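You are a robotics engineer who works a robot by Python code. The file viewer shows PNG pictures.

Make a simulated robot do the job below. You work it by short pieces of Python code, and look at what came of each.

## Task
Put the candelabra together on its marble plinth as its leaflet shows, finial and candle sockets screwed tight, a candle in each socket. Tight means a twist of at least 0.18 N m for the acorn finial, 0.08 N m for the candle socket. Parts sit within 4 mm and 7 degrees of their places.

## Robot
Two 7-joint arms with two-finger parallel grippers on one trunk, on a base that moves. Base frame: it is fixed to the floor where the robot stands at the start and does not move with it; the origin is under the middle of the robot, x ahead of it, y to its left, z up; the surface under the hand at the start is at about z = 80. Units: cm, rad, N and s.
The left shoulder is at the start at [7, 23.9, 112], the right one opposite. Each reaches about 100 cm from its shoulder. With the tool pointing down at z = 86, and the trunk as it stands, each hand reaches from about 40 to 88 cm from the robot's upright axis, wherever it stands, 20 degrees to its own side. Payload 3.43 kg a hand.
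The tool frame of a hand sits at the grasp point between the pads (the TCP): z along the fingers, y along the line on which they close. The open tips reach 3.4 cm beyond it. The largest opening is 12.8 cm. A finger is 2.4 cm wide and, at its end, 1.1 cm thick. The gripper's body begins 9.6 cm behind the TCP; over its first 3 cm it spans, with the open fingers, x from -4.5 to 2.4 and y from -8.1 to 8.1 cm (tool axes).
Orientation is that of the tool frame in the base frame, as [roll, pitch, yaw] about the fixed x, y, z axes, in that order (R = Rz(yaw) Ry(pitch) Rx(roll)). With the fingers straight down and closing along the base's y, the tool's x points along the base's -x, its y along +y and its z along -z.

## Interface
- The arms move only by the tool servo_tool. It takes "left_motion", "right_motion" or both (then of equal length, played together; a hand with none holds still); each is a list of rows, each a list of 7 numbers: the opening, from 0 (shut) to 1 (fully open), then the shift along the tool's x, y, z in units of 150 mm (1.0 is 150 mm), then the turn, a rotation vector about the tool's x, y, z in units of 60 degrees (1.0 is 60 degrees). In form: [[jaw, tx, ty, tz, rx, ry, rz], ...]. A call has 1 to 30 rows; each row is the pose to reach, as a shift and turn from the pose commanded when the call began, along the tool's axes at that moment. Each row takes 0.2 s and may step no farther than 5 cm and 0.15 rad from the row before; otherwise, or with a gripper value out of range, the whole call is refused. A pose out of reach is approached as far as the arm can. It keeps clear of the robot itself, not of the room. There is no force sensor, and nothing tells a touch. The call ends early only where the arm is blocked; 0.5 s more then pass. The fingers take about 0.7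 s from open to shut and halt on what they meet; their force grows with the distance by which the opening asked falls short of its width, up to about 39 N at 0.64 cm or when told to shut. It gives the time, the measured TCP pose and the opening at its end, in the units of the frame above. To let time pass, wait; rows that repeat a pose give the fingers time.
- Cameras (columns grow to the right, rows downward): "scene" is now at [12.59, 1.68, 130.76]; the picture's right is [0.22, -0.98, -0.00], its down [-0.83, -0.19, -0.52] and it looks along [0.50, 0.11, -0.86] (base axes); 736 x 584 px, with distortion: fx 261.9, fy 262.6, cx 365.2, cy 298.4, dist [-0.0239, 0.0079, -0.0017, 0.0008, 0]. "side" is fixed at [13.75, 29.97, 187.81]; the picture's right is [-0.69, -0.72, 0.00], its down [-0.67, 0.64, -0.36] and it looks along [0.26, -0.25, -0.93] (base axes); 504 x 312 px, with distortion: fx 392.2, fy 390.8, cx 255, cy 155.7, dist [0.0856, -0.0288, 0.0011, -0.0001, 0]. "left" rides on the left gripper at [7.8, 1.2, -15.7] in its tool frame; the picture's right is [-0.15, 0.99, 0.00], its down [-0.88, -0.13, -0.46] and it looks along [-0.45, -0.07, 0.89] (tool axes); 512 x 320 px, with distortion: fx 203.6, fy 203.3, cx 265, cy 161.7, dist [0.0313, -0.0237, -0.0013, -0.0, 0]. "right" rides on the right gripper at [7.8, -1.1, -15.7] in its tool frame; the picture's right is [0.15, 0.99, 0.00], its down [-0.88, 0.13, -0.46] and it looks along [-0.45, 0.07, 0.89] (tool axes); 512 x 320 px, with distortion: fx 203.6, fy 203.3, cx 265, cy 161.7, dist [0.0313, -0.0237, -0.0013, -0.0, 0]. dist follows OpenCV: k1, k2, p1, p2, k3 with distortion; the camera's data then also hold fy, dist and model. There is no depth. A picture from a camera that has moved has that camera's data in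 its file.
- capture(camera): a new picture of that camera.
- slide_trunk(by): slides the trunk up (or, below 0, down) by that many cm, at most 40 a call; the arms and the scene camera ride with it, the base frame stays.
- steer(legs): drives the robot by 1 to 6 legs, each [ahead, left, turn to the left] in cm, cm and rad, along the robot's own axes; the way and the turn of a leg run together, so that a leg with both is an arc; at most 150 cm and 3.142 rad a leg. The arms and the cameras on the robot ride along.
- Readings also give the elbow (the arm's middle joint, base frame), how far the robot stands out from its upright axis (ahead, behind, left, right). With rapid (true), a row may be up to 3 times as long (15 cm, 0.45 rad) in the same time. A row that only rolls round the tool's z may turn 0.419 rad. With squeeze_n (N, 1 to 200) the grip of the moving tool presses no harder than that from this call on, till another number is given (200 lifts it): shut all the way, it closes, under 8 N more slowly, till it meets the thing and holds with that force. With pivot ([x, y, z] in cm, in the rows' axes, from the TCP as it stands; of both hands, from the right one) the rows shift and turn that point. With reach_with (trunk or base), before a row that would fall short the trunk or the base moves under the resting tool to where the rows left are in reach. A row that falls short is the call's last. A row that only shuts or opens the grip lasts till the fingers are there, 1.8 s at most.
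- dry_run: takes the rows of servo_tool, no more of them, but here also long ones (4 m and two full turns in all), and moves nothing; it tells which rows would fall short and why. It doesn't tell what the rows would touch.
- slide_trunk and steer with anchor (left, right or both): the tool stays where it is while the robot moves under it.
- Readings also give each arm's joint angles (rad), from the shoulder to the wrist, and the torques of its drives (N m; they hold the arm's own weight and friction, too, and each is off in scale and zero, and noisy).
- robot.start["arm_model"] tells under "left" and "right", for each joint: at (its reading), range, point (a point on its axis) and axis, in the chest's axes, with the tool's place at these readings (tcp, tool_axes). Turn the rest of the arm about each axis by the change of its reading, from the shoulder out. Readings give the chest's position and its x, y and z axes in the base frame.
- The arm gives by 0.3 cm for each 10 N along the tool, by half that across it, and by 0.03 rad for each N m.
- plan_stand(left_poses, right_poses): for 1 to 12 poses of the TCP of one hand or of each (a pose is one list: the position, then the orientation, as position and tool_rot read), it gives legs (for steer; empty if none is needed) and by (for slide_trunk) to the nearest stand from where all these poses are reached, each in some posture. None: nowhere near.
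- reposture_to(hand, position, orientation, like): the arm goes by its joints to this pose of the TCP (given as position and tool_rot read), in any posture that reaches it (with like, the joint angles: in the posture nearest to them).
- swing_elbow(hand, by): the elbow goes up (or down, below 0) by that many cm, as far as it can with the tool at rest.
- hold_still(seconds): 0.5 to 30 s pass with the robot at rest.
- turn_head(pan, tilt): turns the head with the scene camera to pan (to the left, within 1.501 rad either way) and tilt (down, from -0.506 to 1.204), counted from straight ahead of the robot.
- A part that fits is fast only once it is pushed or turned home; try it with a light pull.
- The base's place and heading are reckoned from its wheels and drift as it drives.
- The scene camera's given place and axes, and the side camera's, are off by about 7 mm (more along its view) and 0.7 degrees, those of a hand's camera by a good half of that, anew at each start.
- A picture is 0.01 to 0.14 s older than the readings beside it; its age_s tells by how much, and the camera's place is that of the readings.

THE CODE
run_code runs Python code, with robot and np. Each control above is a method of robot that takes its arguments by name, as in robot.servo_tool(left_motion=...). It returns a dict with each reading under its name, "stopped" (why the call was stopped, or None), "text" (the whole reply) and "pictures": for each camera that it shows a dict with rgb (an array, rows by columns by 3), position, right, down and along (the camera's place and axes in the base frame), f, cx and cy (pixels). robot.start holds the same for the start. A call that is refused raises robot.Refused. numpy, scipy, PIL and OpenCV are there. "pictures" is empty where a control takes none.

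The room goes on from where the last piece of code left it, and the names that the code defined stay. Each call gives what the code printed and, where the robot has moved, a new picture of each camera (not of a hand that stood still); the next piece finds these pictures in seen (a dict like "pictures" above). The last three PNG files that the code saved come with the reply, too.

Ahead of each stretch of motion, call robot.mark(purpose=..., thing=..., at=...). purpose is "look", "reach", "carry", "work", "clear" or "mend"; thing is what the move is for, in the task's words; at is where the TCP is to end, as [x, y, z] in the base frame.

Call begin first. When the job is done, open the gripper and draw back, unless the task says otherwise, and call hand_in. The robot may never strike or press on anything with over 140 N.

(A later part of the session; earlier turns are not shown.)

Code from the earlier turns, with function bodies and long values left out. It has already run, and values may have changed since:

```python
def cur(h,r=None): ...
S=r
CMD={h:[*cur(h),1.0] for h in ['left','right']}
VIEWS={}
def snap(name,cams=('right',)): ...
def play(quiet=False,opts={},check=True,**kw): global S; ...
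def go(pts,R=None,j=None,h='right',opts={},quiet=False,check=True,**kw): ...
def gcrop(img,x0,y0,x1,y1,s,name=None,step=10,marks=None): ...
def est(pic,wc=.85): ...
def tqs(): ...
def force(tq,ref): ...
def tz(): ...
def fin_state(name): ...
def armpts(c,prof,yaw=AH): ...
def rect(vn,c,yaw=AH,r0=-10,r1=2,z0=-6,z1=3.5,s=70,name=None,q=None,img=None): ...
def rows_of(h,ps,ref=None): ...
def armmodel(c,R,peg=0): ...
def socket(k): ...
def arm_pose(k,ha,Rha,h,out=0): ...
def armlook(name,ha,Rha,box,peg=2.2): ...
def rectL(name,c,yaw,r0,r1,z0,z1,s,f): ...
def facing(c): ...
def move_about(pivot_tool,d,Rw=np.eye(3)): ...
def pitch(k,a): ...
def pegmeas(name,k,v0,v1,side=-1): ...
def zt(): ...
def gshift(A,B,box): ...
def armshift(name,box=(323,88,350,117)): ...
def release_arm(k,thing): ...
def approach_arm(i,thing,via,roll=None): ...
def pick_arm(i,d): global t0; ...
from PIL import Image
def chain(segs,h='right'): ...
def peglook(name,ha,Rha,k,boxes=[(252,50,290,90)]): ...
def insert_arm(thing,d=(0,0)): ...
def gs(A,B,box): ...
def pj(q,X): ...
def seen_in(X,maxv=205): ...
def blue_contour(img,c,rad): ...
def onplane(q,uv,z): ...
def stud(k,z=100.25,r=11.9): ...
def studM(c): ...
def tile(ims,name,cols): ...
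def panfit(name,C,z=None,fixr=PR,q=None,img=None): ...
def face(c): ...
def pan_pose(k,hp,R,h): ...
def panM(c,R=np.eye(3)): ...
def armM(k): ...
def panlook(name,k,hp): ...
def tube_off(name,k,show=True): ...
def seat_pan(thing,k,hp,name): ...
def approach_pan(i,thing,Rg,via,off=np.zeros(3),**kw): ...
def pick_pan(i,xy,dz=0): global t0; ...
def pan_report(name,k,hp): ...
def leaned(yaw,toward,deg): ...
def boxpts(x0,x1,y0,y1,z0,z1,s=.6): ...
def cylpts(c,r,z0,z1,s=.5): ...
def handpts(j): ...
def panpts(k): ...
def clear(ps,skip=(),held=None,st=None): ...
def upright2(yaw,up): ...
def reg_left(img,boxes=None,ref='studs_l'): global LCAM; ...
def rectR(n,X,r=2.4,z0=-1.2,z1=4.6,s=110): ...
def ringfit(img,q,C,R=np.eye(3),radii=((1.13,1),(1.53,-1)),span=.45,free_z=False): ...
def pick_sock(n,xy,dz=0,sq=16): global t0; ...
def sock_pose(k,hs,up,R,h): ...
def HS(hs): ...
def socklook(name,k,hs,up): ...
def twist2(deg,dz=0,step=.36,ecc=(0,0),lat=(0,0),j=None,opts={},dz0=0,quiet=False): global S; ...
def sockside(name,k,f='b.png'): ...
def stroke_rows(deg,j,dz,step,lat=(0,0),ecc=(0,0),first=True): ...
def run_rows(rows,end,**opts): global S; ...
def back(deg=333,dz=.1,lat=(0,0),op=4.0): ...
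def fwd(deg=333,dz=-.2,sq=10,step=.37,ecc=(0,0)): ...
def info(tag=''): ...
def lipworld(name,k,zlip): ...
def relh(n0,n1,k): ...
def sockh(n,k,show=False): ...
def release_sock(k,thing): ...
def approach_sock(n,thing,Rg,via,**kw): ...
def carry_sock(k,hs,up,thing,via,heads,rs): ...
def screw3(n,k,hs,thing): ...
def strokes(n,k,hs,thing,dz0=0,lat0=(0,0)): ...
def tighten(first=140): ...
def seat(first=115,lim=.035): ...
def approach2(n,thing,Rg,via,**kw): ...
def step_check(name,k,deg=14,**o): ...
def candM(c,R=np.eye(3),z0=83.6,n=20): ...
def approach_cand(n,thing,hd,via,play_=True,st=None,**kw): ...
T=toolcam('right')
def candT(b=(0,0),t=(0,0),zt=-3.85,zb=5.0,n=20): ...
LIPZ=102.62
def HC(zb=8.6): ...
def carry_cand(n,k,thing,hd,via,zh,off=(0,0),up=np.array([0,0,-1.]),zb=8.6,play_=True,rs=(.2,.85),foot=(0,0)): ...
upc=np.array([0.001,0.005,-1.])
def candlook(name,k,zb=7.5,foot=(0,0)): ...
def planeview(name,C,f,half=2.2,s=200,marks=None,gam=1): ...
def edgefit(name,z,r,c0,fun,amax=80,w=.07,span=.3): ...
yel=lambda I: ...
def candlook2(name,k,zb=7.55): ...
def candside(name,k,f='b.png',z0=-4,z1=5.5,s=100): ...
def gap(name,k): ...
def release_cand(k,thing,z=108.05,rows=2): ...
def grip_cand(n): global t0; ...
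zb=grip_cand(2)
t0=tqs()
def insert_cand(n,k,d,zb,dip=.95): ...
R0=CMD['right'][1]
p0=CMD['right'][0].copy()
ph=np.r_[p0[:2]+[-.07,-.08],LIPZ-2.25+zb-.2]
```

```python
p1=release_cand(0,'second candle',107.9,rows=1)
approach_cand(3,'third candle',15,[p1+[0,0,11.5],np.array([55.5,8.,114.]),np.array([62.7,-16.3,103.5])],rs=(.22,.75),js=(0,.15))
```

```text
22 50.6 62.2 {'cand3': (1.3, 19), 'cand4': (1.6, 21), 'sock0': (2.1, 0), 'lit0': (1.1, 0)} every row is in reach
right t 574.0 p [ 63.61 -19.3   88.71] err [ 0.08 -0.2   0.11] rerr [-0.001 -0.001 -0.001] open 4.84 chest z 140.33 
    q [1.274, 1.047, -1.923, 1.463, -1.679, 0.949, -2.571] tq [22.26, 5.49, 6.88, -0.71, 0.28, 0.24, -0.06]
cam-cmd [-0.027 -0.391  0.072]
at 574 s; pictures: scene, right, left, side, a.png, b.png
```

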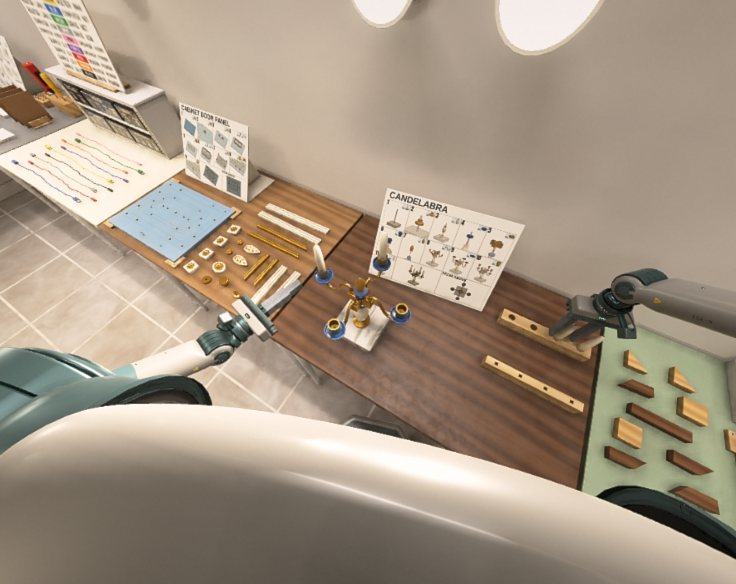

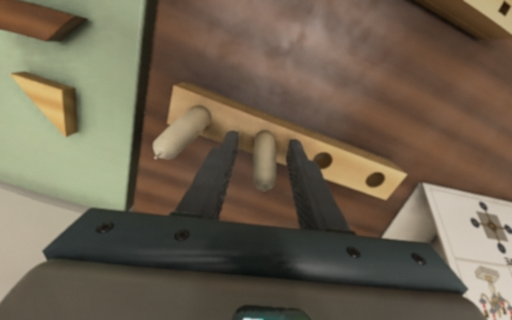

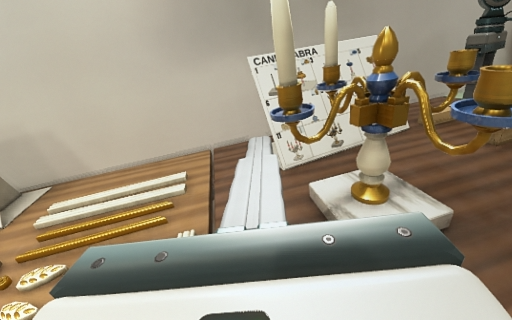

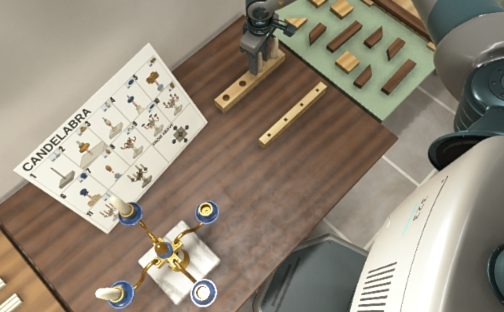

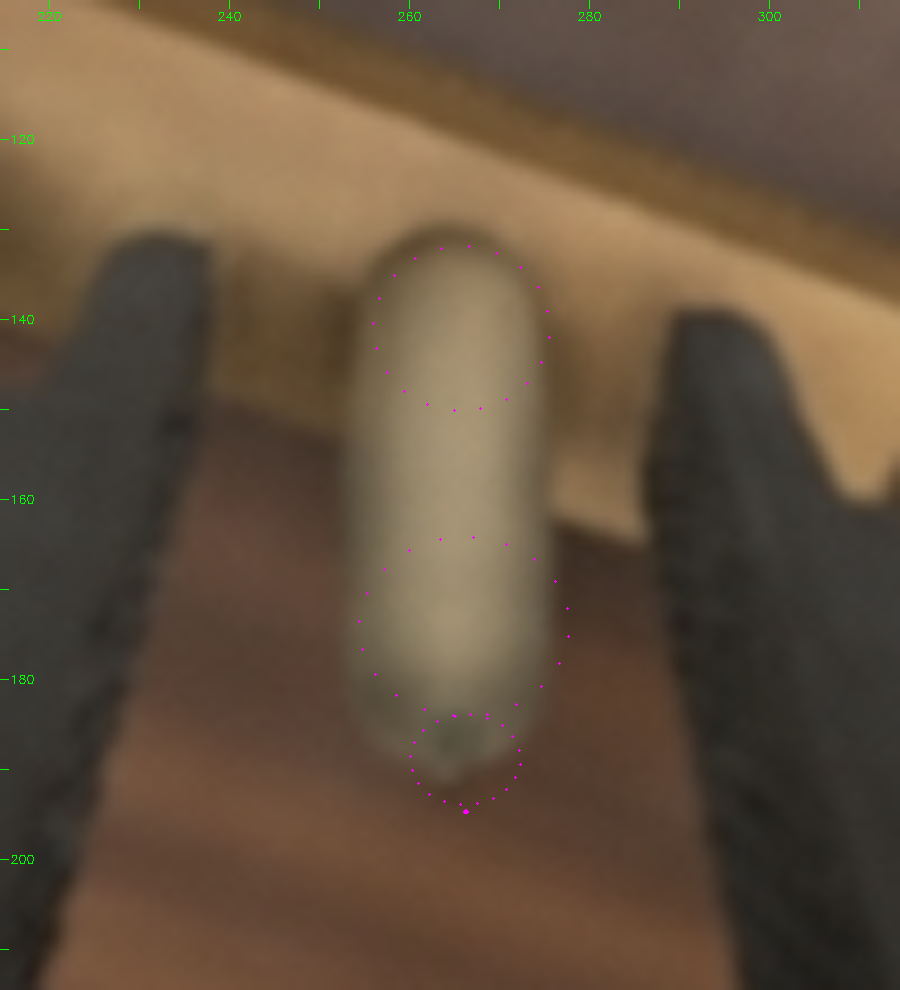

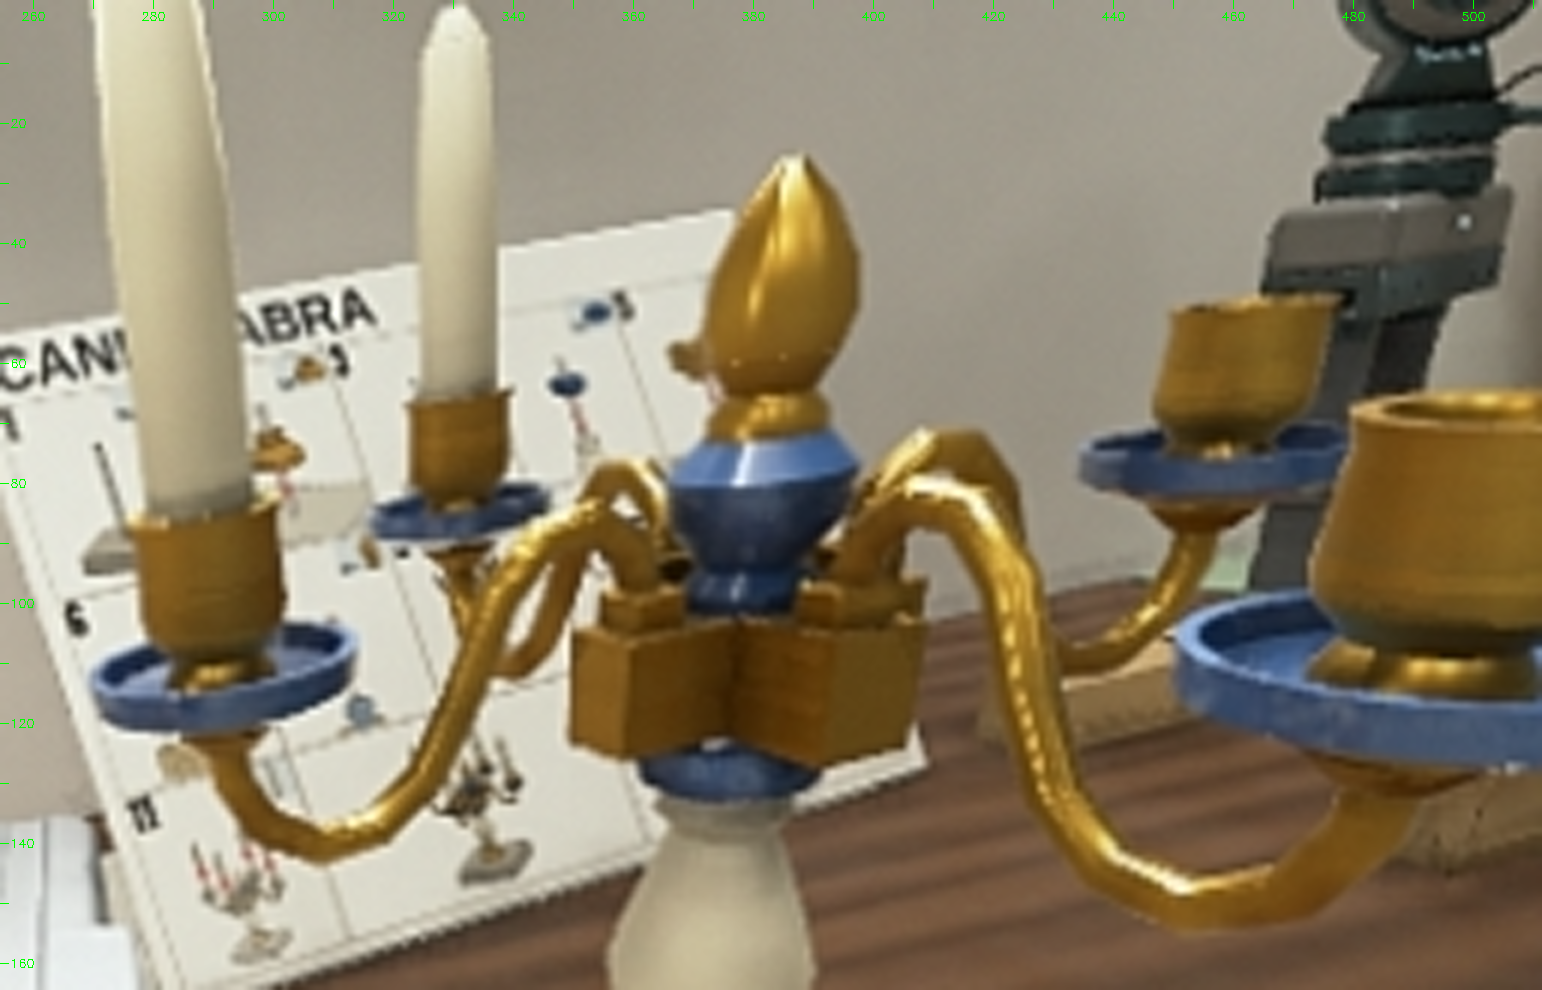

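```python
def grip_cand(n,dy=0):
    global t0
    p0,R0,_=CMD['right']; p1=p0+R0[:,1]*dy; t0=tqs()
    play(opts=dict(squeeze_n=15),check=False,quiet=True,right=[(p1,R0,0)]*2); info('grip')
    v=snap('g_cand%d'%n,('right',)); p,R=est(v['right'],.5)
    tile([Image.fromarray(np.array(gcrop(VIEWS[x+'_r']['rgb'],235,115,295,205,9,None,marks=pj(T,candT())))) for x in ('g_cand1','g_cand%d'%n)],'c.png',2)
    return p[2]-81.0
zb=grip_cand(3,.18); print(zb)
via=[np.array([50,-2,106.]),np.array([33,19.5,113.6]),np.array([26,31,113.6])]
carry_cand(3,2,'third candle',31,via,LIPZ+zb+.45,up=upc,zb=zb,foot=(.06,.02))
t0=tqs(); v=candlook2('o_cand3',2,zb)
```

```text
grip t 575.1 p [ 63.61 -19.08  88.77] err [ 0.13 -0.15  0.17] open 2.87 q7 -2.567 F [ 0.  -0.   1.4] tz (-0.08, -0.0002)
7.780070417225616
24 38.9 61.5 {'cand4': (3.2, 0), 'stud2': (2.8, 23), 'pan2': (3.2, 23), 'sock3': (3.7, 15), 'sock2': (0.4, 23)} every row is in reach [array([ 63.5, -18.9,  89.6]), array([ 63.5, -18.9,  92.6]), array([ 62.9, -18.2,  96.5]), array([ 60.7, -15.5,  98.5])]
right t 581.5 p [ 23.91  34.98 110.74] err [-0.05 -0.01 -0.11] rerr [ 0.005 -0.002 -0.003] open 1.95 chest z 140.11 
    q [1.567, -0.094, -1.728, 1.955, -1.641, 1.419, -1.274] tq [24.3, 0.23, 8.11, -0.01, 0.31, 0.07, -0.1]
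foot over lip 0.3 foot-stud [-0.02  0.07] rg [-0.85 -0.52] tx [-0.86 -0.51] ty [-0.51  0.86]
lip (array([0.228, 0.062]), 'free r', array([0.218, 0.061]), np.float64(1.558), 'rms', 0.02)
foot (array([0.088, 0.024]), 'free r', array([0.139, 0.023]), np.float64(0.982), 'rms', 0.034)
at 581 s; pictures: scene, right, left, side, c.png, a.png, b.png
```

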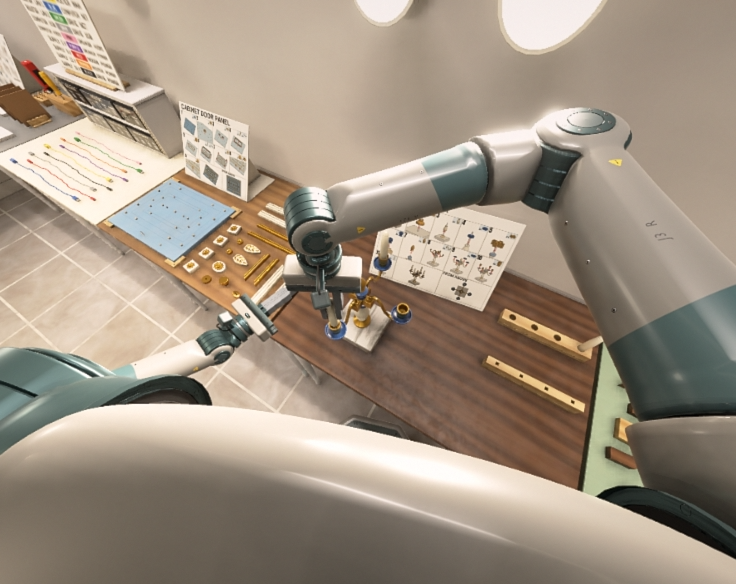

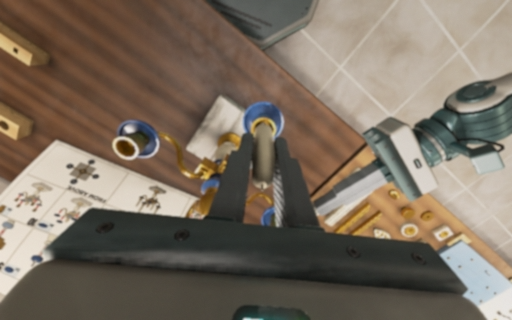

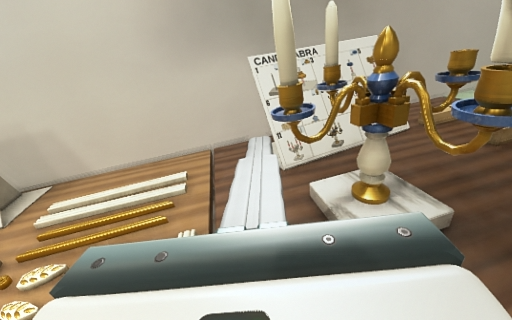

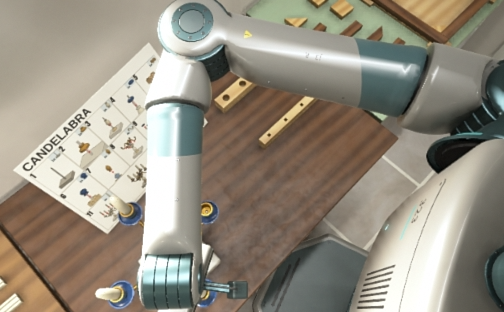

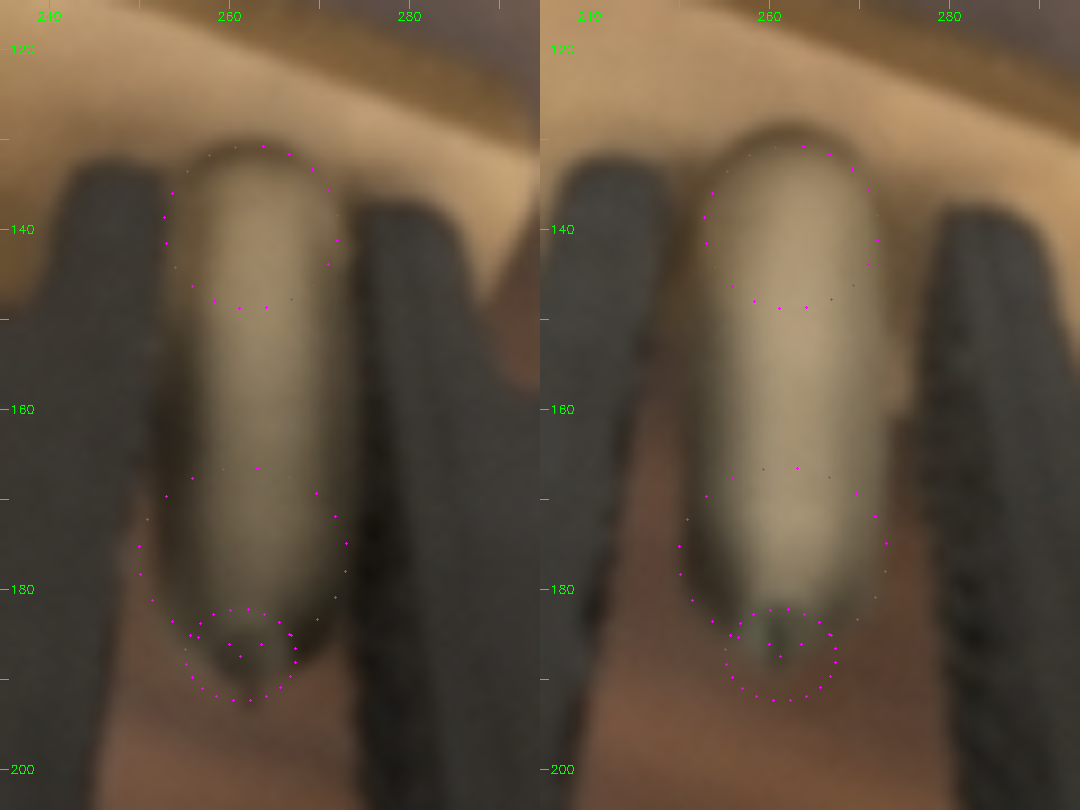

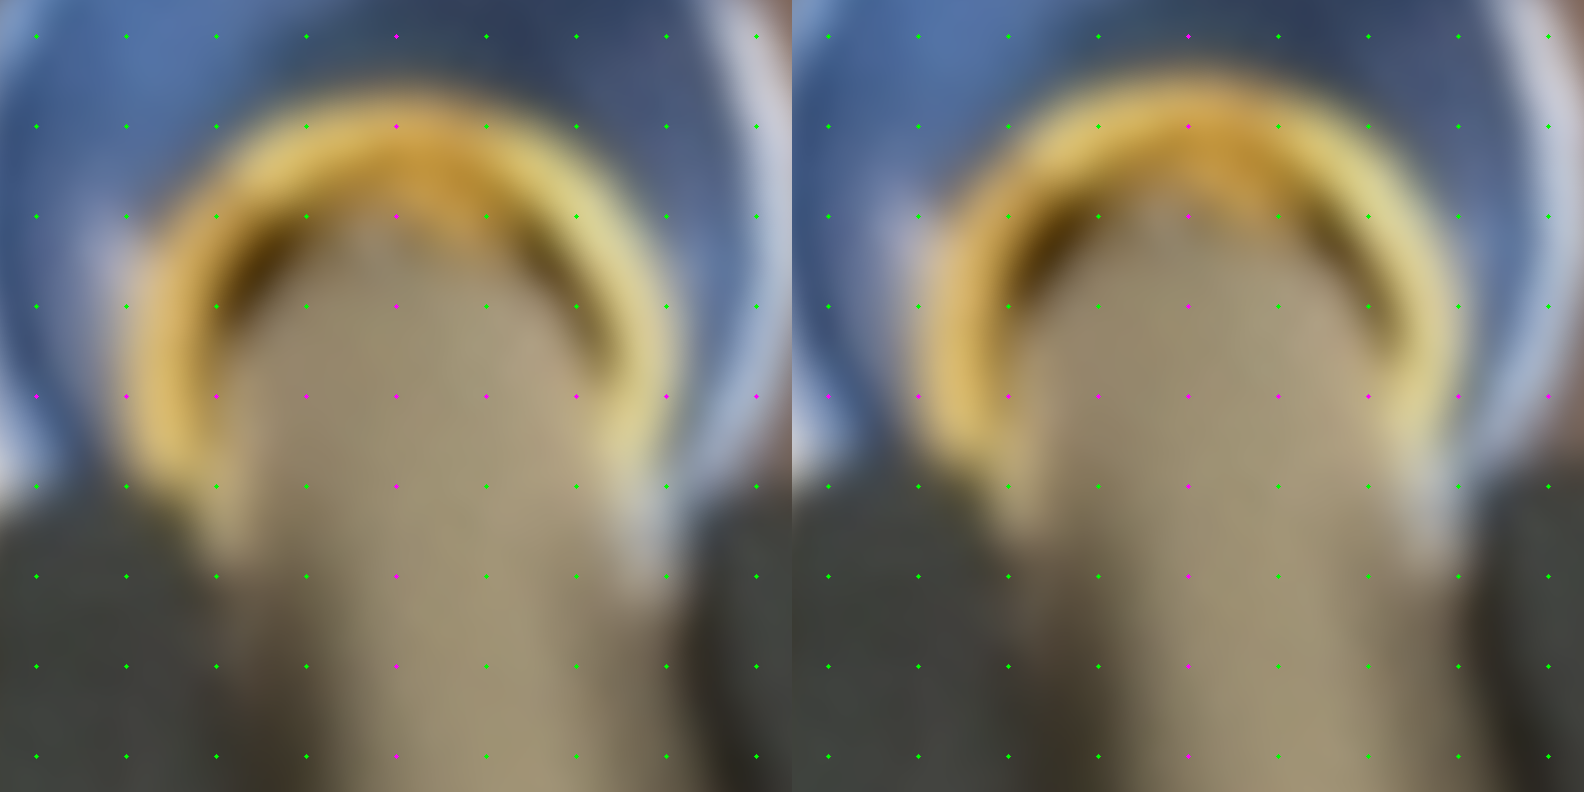

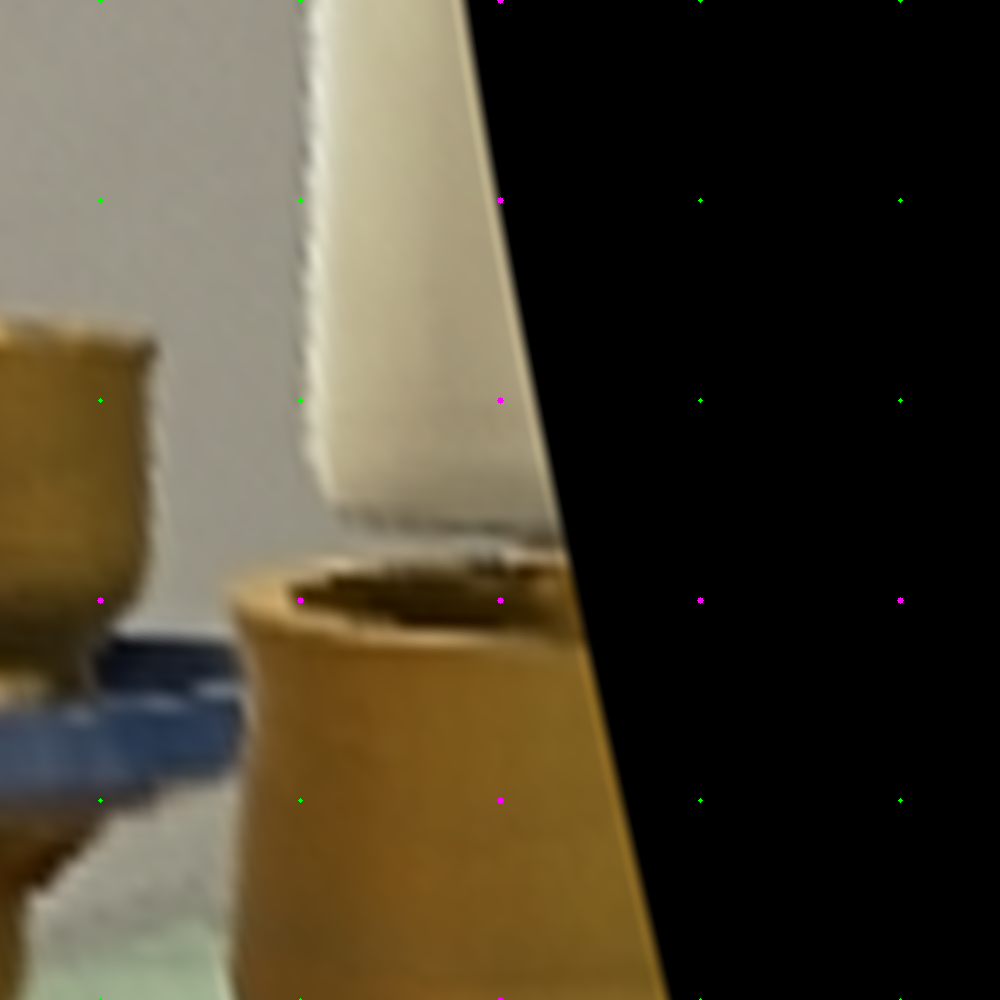

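```python
insert_cand(3,2,(-.055,-.04),zb,dip=.9)
```

```text
dip t 582.6 p [ 23.97  34.95 110.01] err [ 0.07 -0.    0.06] open 1.95 q7 -1.272 F [-0.6  0.1  1.1] tz (-0.16, -0.0025)
home t 583.9 p [ 23.86  34.9  107.94] err [-0.04 -0.05 -0.01] open 1.95 q7 -1.271 F [0.2 0.7 3. ] tz (-0.08, -0.0025)
(np.float64(1.8), np.float64(-3.52), np.float64(5.32))
at 584 s; pictures: scene, right, side, b.png, a.png
```

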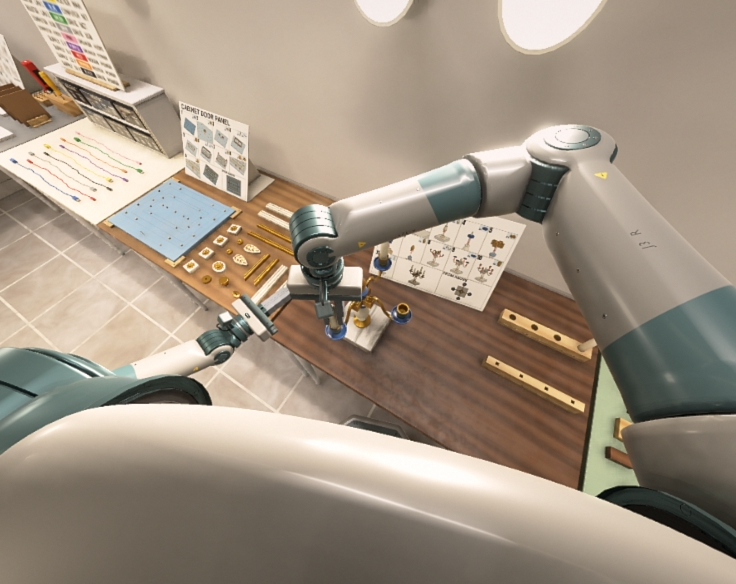

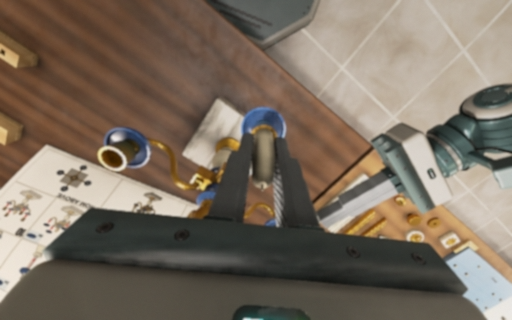

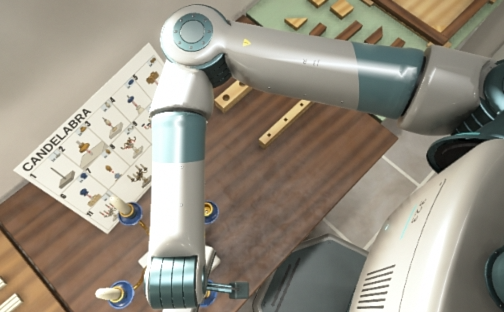

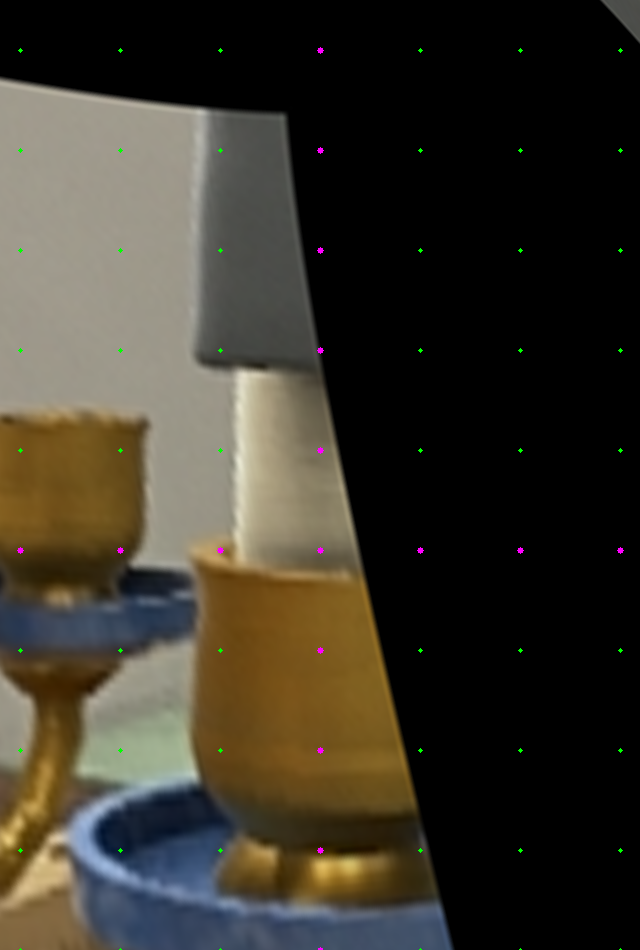

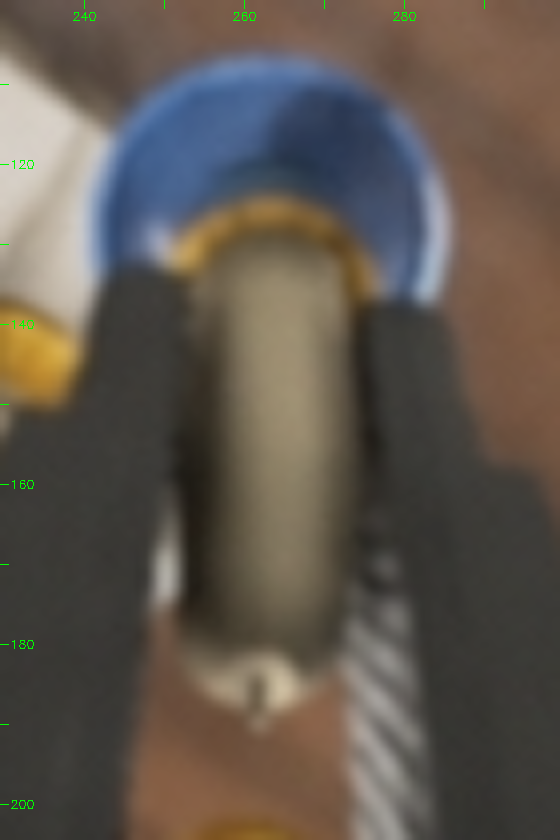

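```python
p1=release_cand(2,'third candle',108.05,rows=1)
approach_cand(4,'fourth candle',15,[p1+[0,0,11.5],np.array([44,4.,113.5]),np.array([62,-23.5,103.5])],rs=(.22,.75),js=(0,.15))
```

```text
26 38.1 63.3 {'cand4': (1.3, 23), 'sock2': (2.3, 0), 'lit2': (1.1, 0)} every row is in reach
right t 591.1 p [ 63.85 -25.91  88.72] err [0.14 0.16 0.12] rerr [-0.004 -0.001  0.006] open 4.86 chest z 140.15 
    q [1.227, 1.131, -1.869, 1.401, -1.634, 0.946, -2.742] tq [19.97, 7.26, 6.3, -0.94, 0.29, 0.35, -0.05]
cam-cmd [0.108 0.085 0.022]
at 591 s; pictures: scene, right, left, side, a.png, b.png
```

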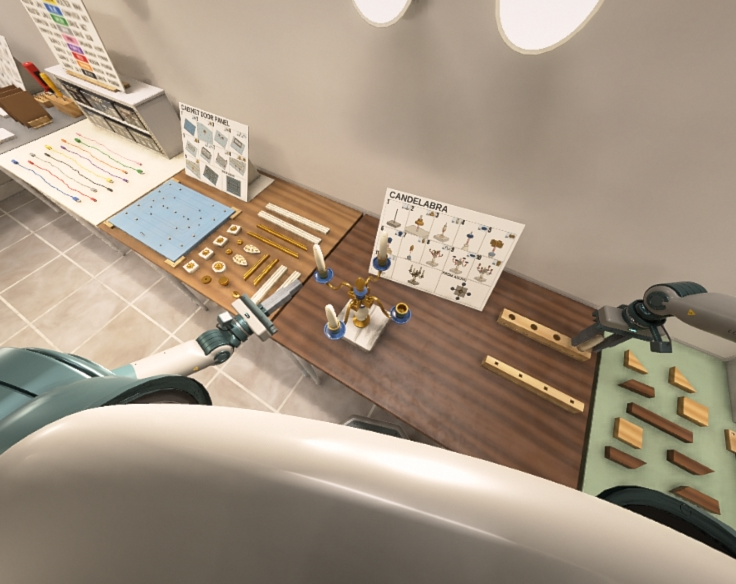

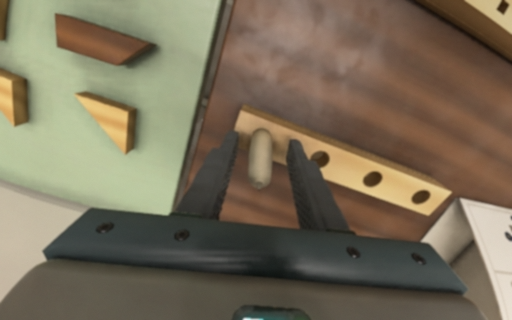

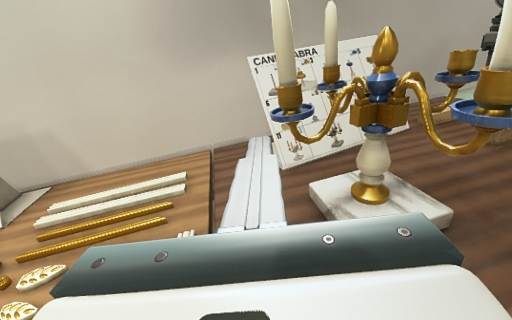

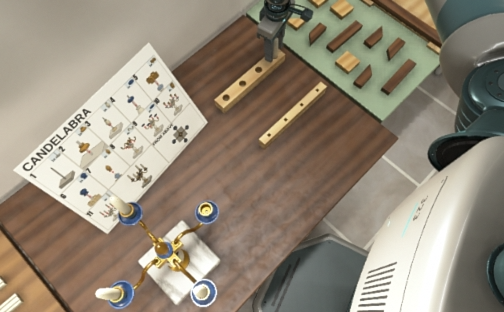

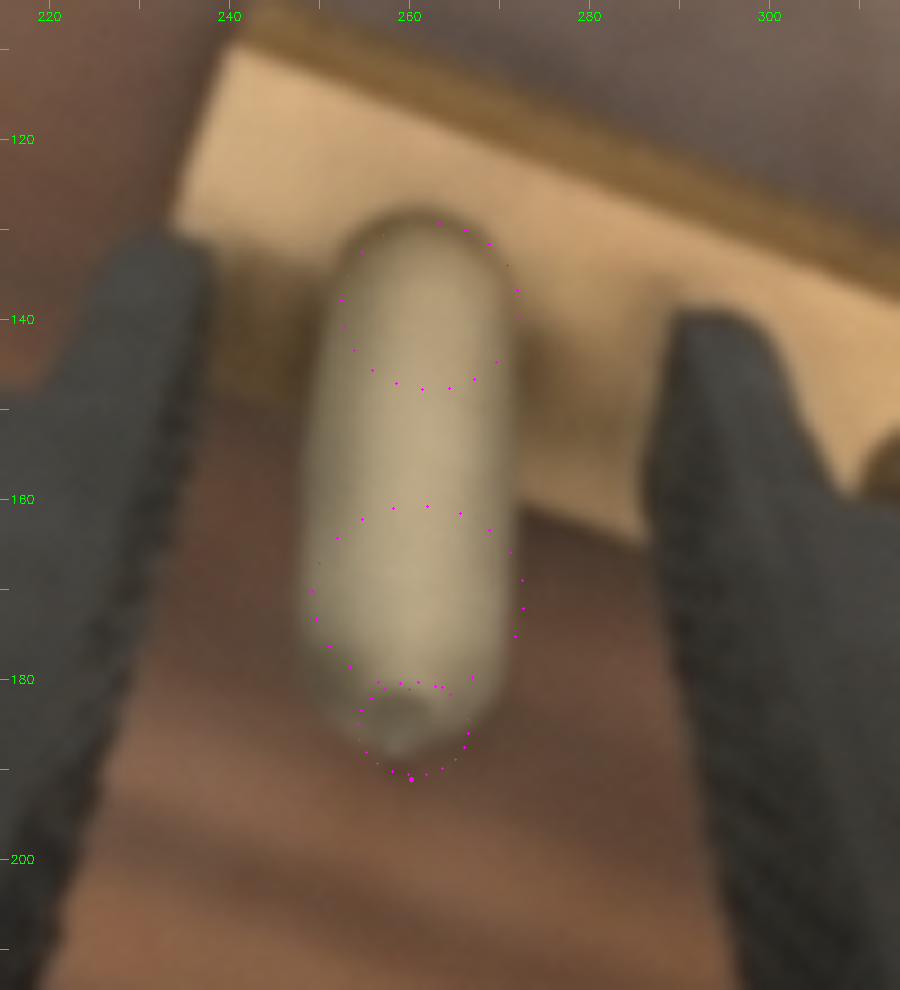

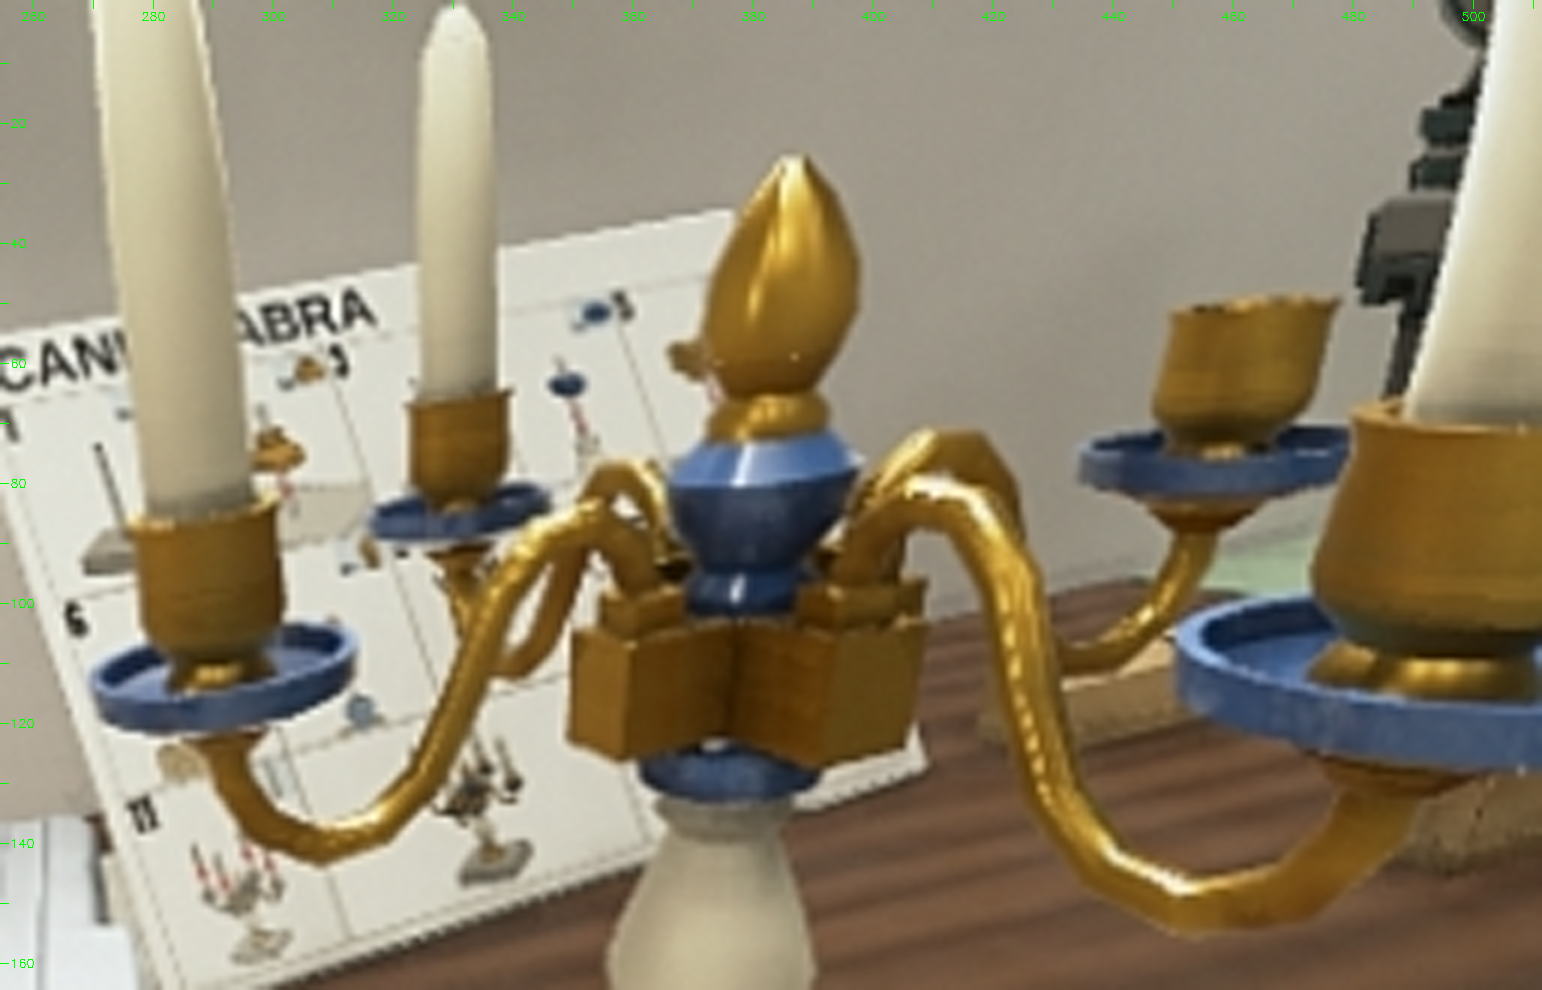

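```python
def grip_cand(n,dy=0):
    global t0
    p0,R0,_=CMD['right']; p1=p0+R0[:,1]*dy; t0=tqs()
    play(opts=dict(squeeze_n=15),check=False,quiet=True,right=[(p1,R0,3.4/12.8),(p1,R0,0)]); info('grip')
    assert 1.7<S['right_opening']<2.15
    v=snap('g_cand%d'%n,('right',)); p,R=est(v['right'],.5)
    tile([Image.fromarray(np.array(gcrop(VIEWS[x+'_r']['rgb'],235,115,295,205,9,None,marks=pj(T,candT())))) for x in ('g_cand1','g_cand%d'%n)],'c.png',2)
    return p[2]-81.0
zb=grip_cand(4,-.15); print(zb)
via=[np.array([53,-6,105.]),np.array([39.3,18.6,113.4])]
carry_cand(4,3,'fourth candle',38,via,LIPZ+zb+.45,up=upc,zb=zb,foot=(.18,.02),off=(-.08,-.05))
t0=tqs(); v=candlook2('o_cand4',3,zb)
```

```text
grip t 593.2 p [ 63.94 -26.14  88.59] err [ 0.19  0.07 -0.01] open 1.95 q7 -2.749 F [-0.9 -0.3  0.9] tz (-0.1, -0.0002)
7.577878395163964
21 42.0 62.8 {'stud3': (2.8, 20), 'pan3': (3.2, 20), 'sock3': (0.4, 20)} every row is in reach [array([ 63.7, -26.2,  89.6]), array([ 63.7, -26.2,  92.7]), array([ 63.2, -25.2,  96.6]), array([ 61.5, -21.9,  98.4])]
right t 598.8 p [ 36.45  23.28 110.55] err [ 0.08 -0.15 -0.1 ] rerr [-0.003  0.     0.   ] open 1.95 chest z 140.26 
    q [1.552, 0.312, -1.726, 2.098, -1.669, 1.438, -1.658] tq [26.58, -0.18, 7.64, -0.45, 0.5, 0.25, -0.09]
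foot over lip 0.3 foot-stud [ 0.18 -0.16] rg [-0.79 -0.62] tx [-0.79 -0.62] ty [-0.62  0.79]
lip (array([0.214, 0.215]), 'free r', array([0.121, 0.203]), np.float64(1.629), 'rms', 0.046)
foot (array([0.084, 0.102]), 'free r', array([0.101, 0.102]), np.float64(1.008), 'rms', 0.037)
at 599 s; pictures: scene, right, left, side, c.png, a.png, b.png
```

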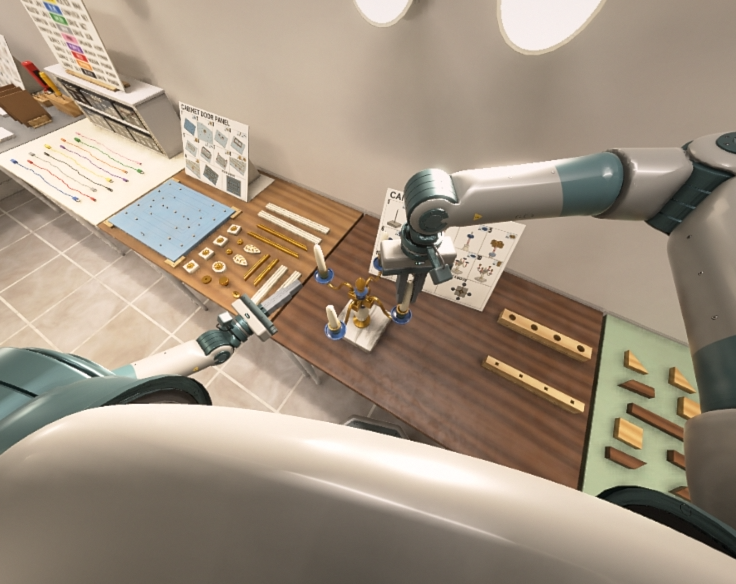

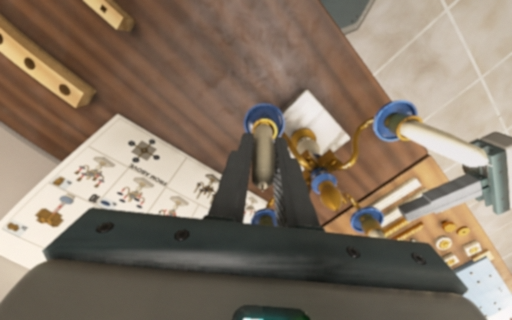

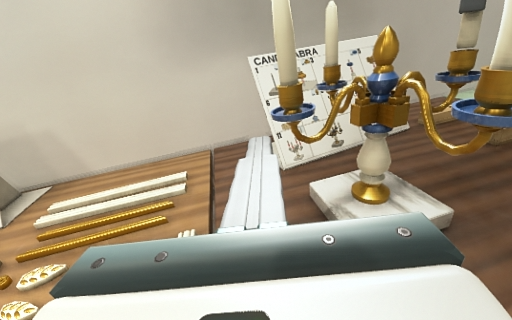

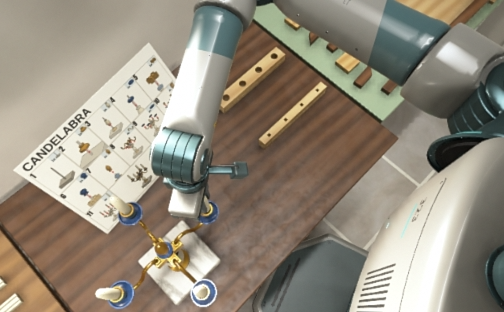

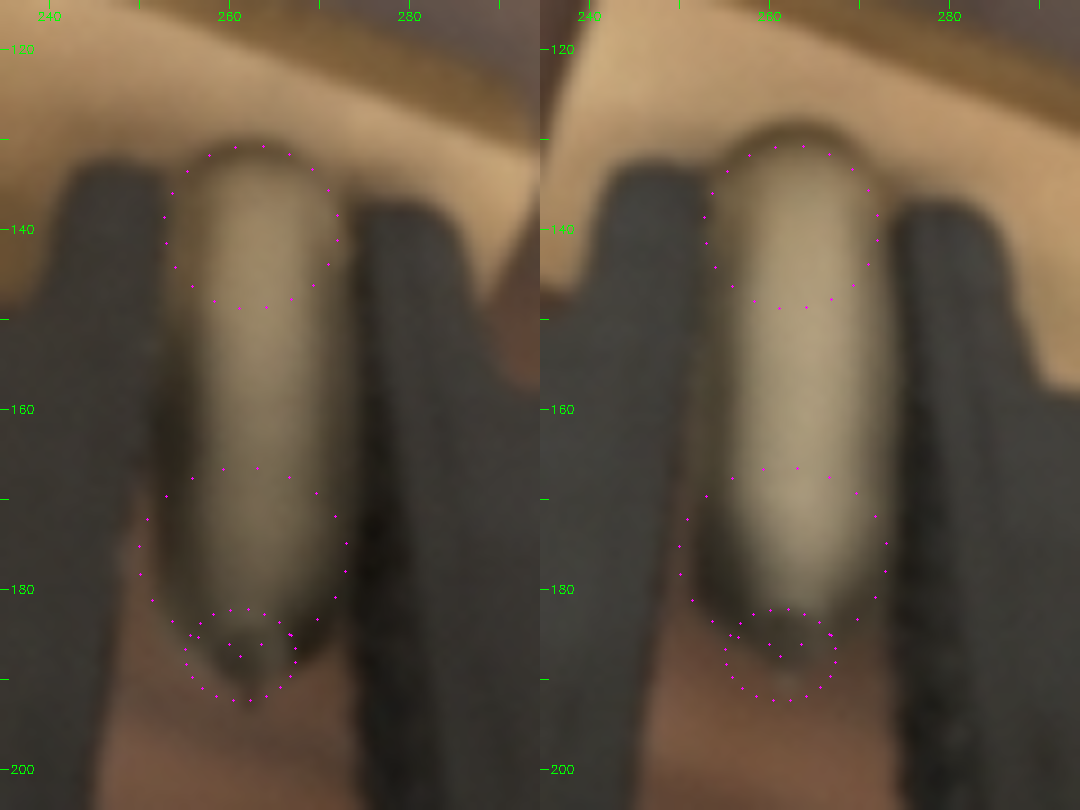

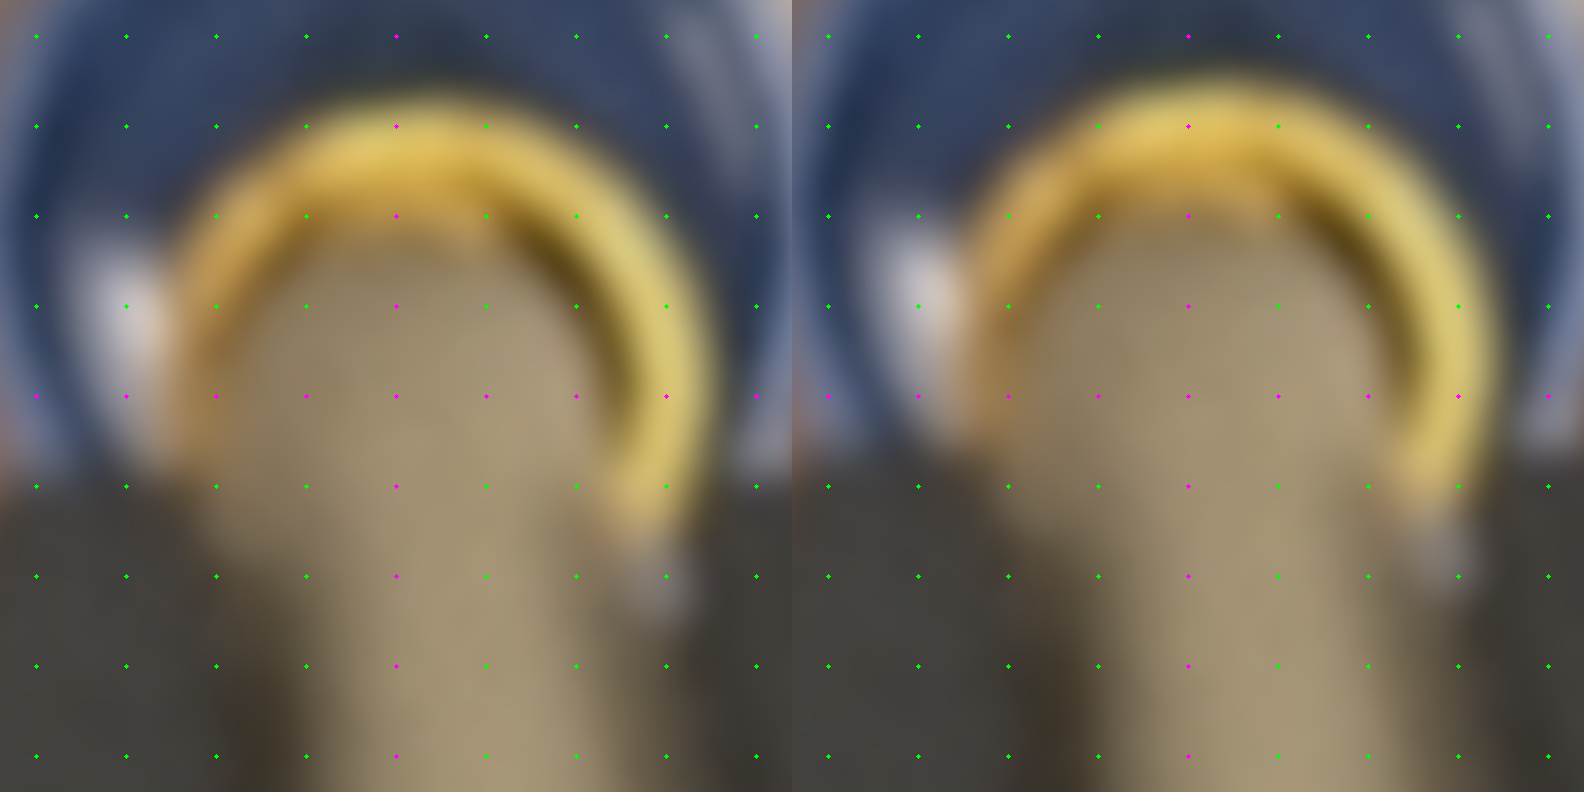

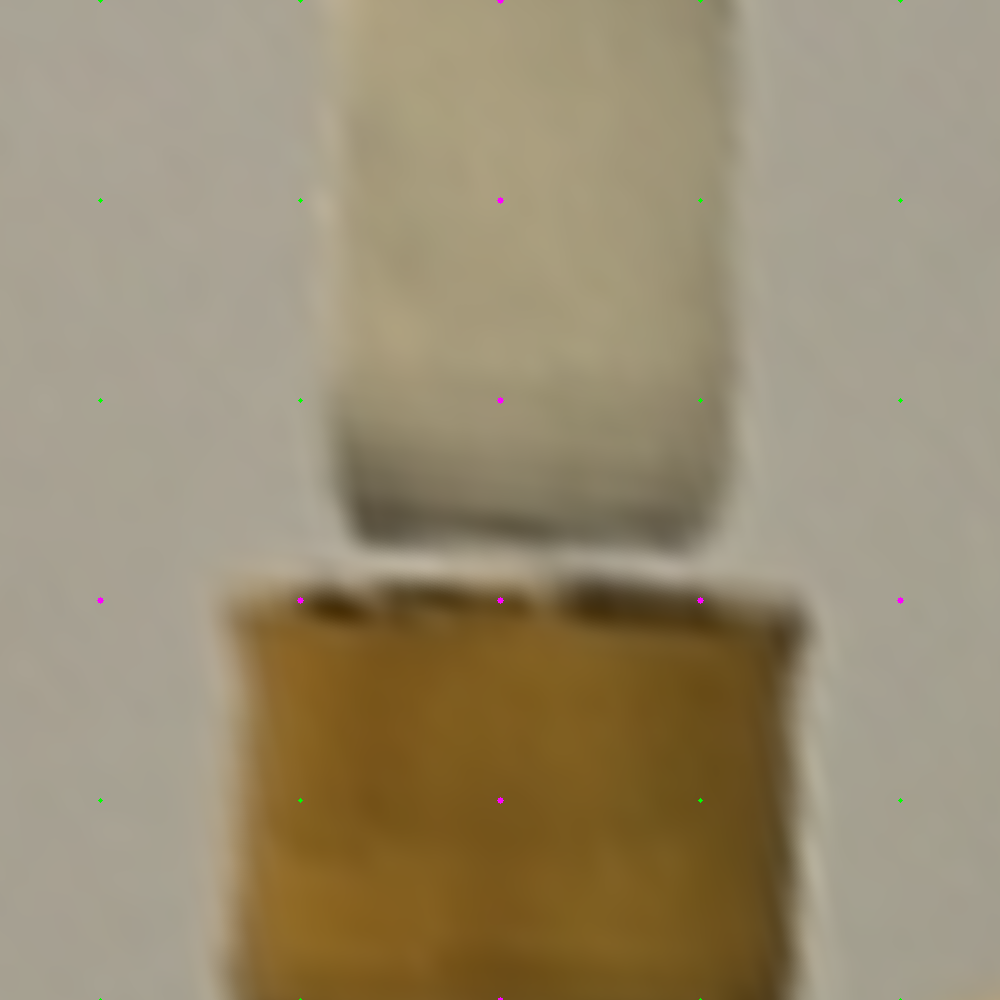

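```python
insert_cand(4,3,(-.03,.115),zb,dip=.85)
```

```text
dip t 600.0 p [ 36.5   23.41 109.94] err [ 0.16 -0.14  0.14] open 1.95 q7 -1.656 F [ 0.2 -0.5  1.2] tz (-0.07, 0.0004)
home t 601.3 p [ 36.27  23.31 107.9 ] err [-0.07 -0.24  0.15] open 1.95 q7 -1.66 F [-0.4 -2.3  6.9] tz (-0.05, 0.0014)
(np.float64(1.64), np.float64(-3.26), np.float64(4.9))
at 601 s; pictures: scene, right, side, b.png, a.png
```

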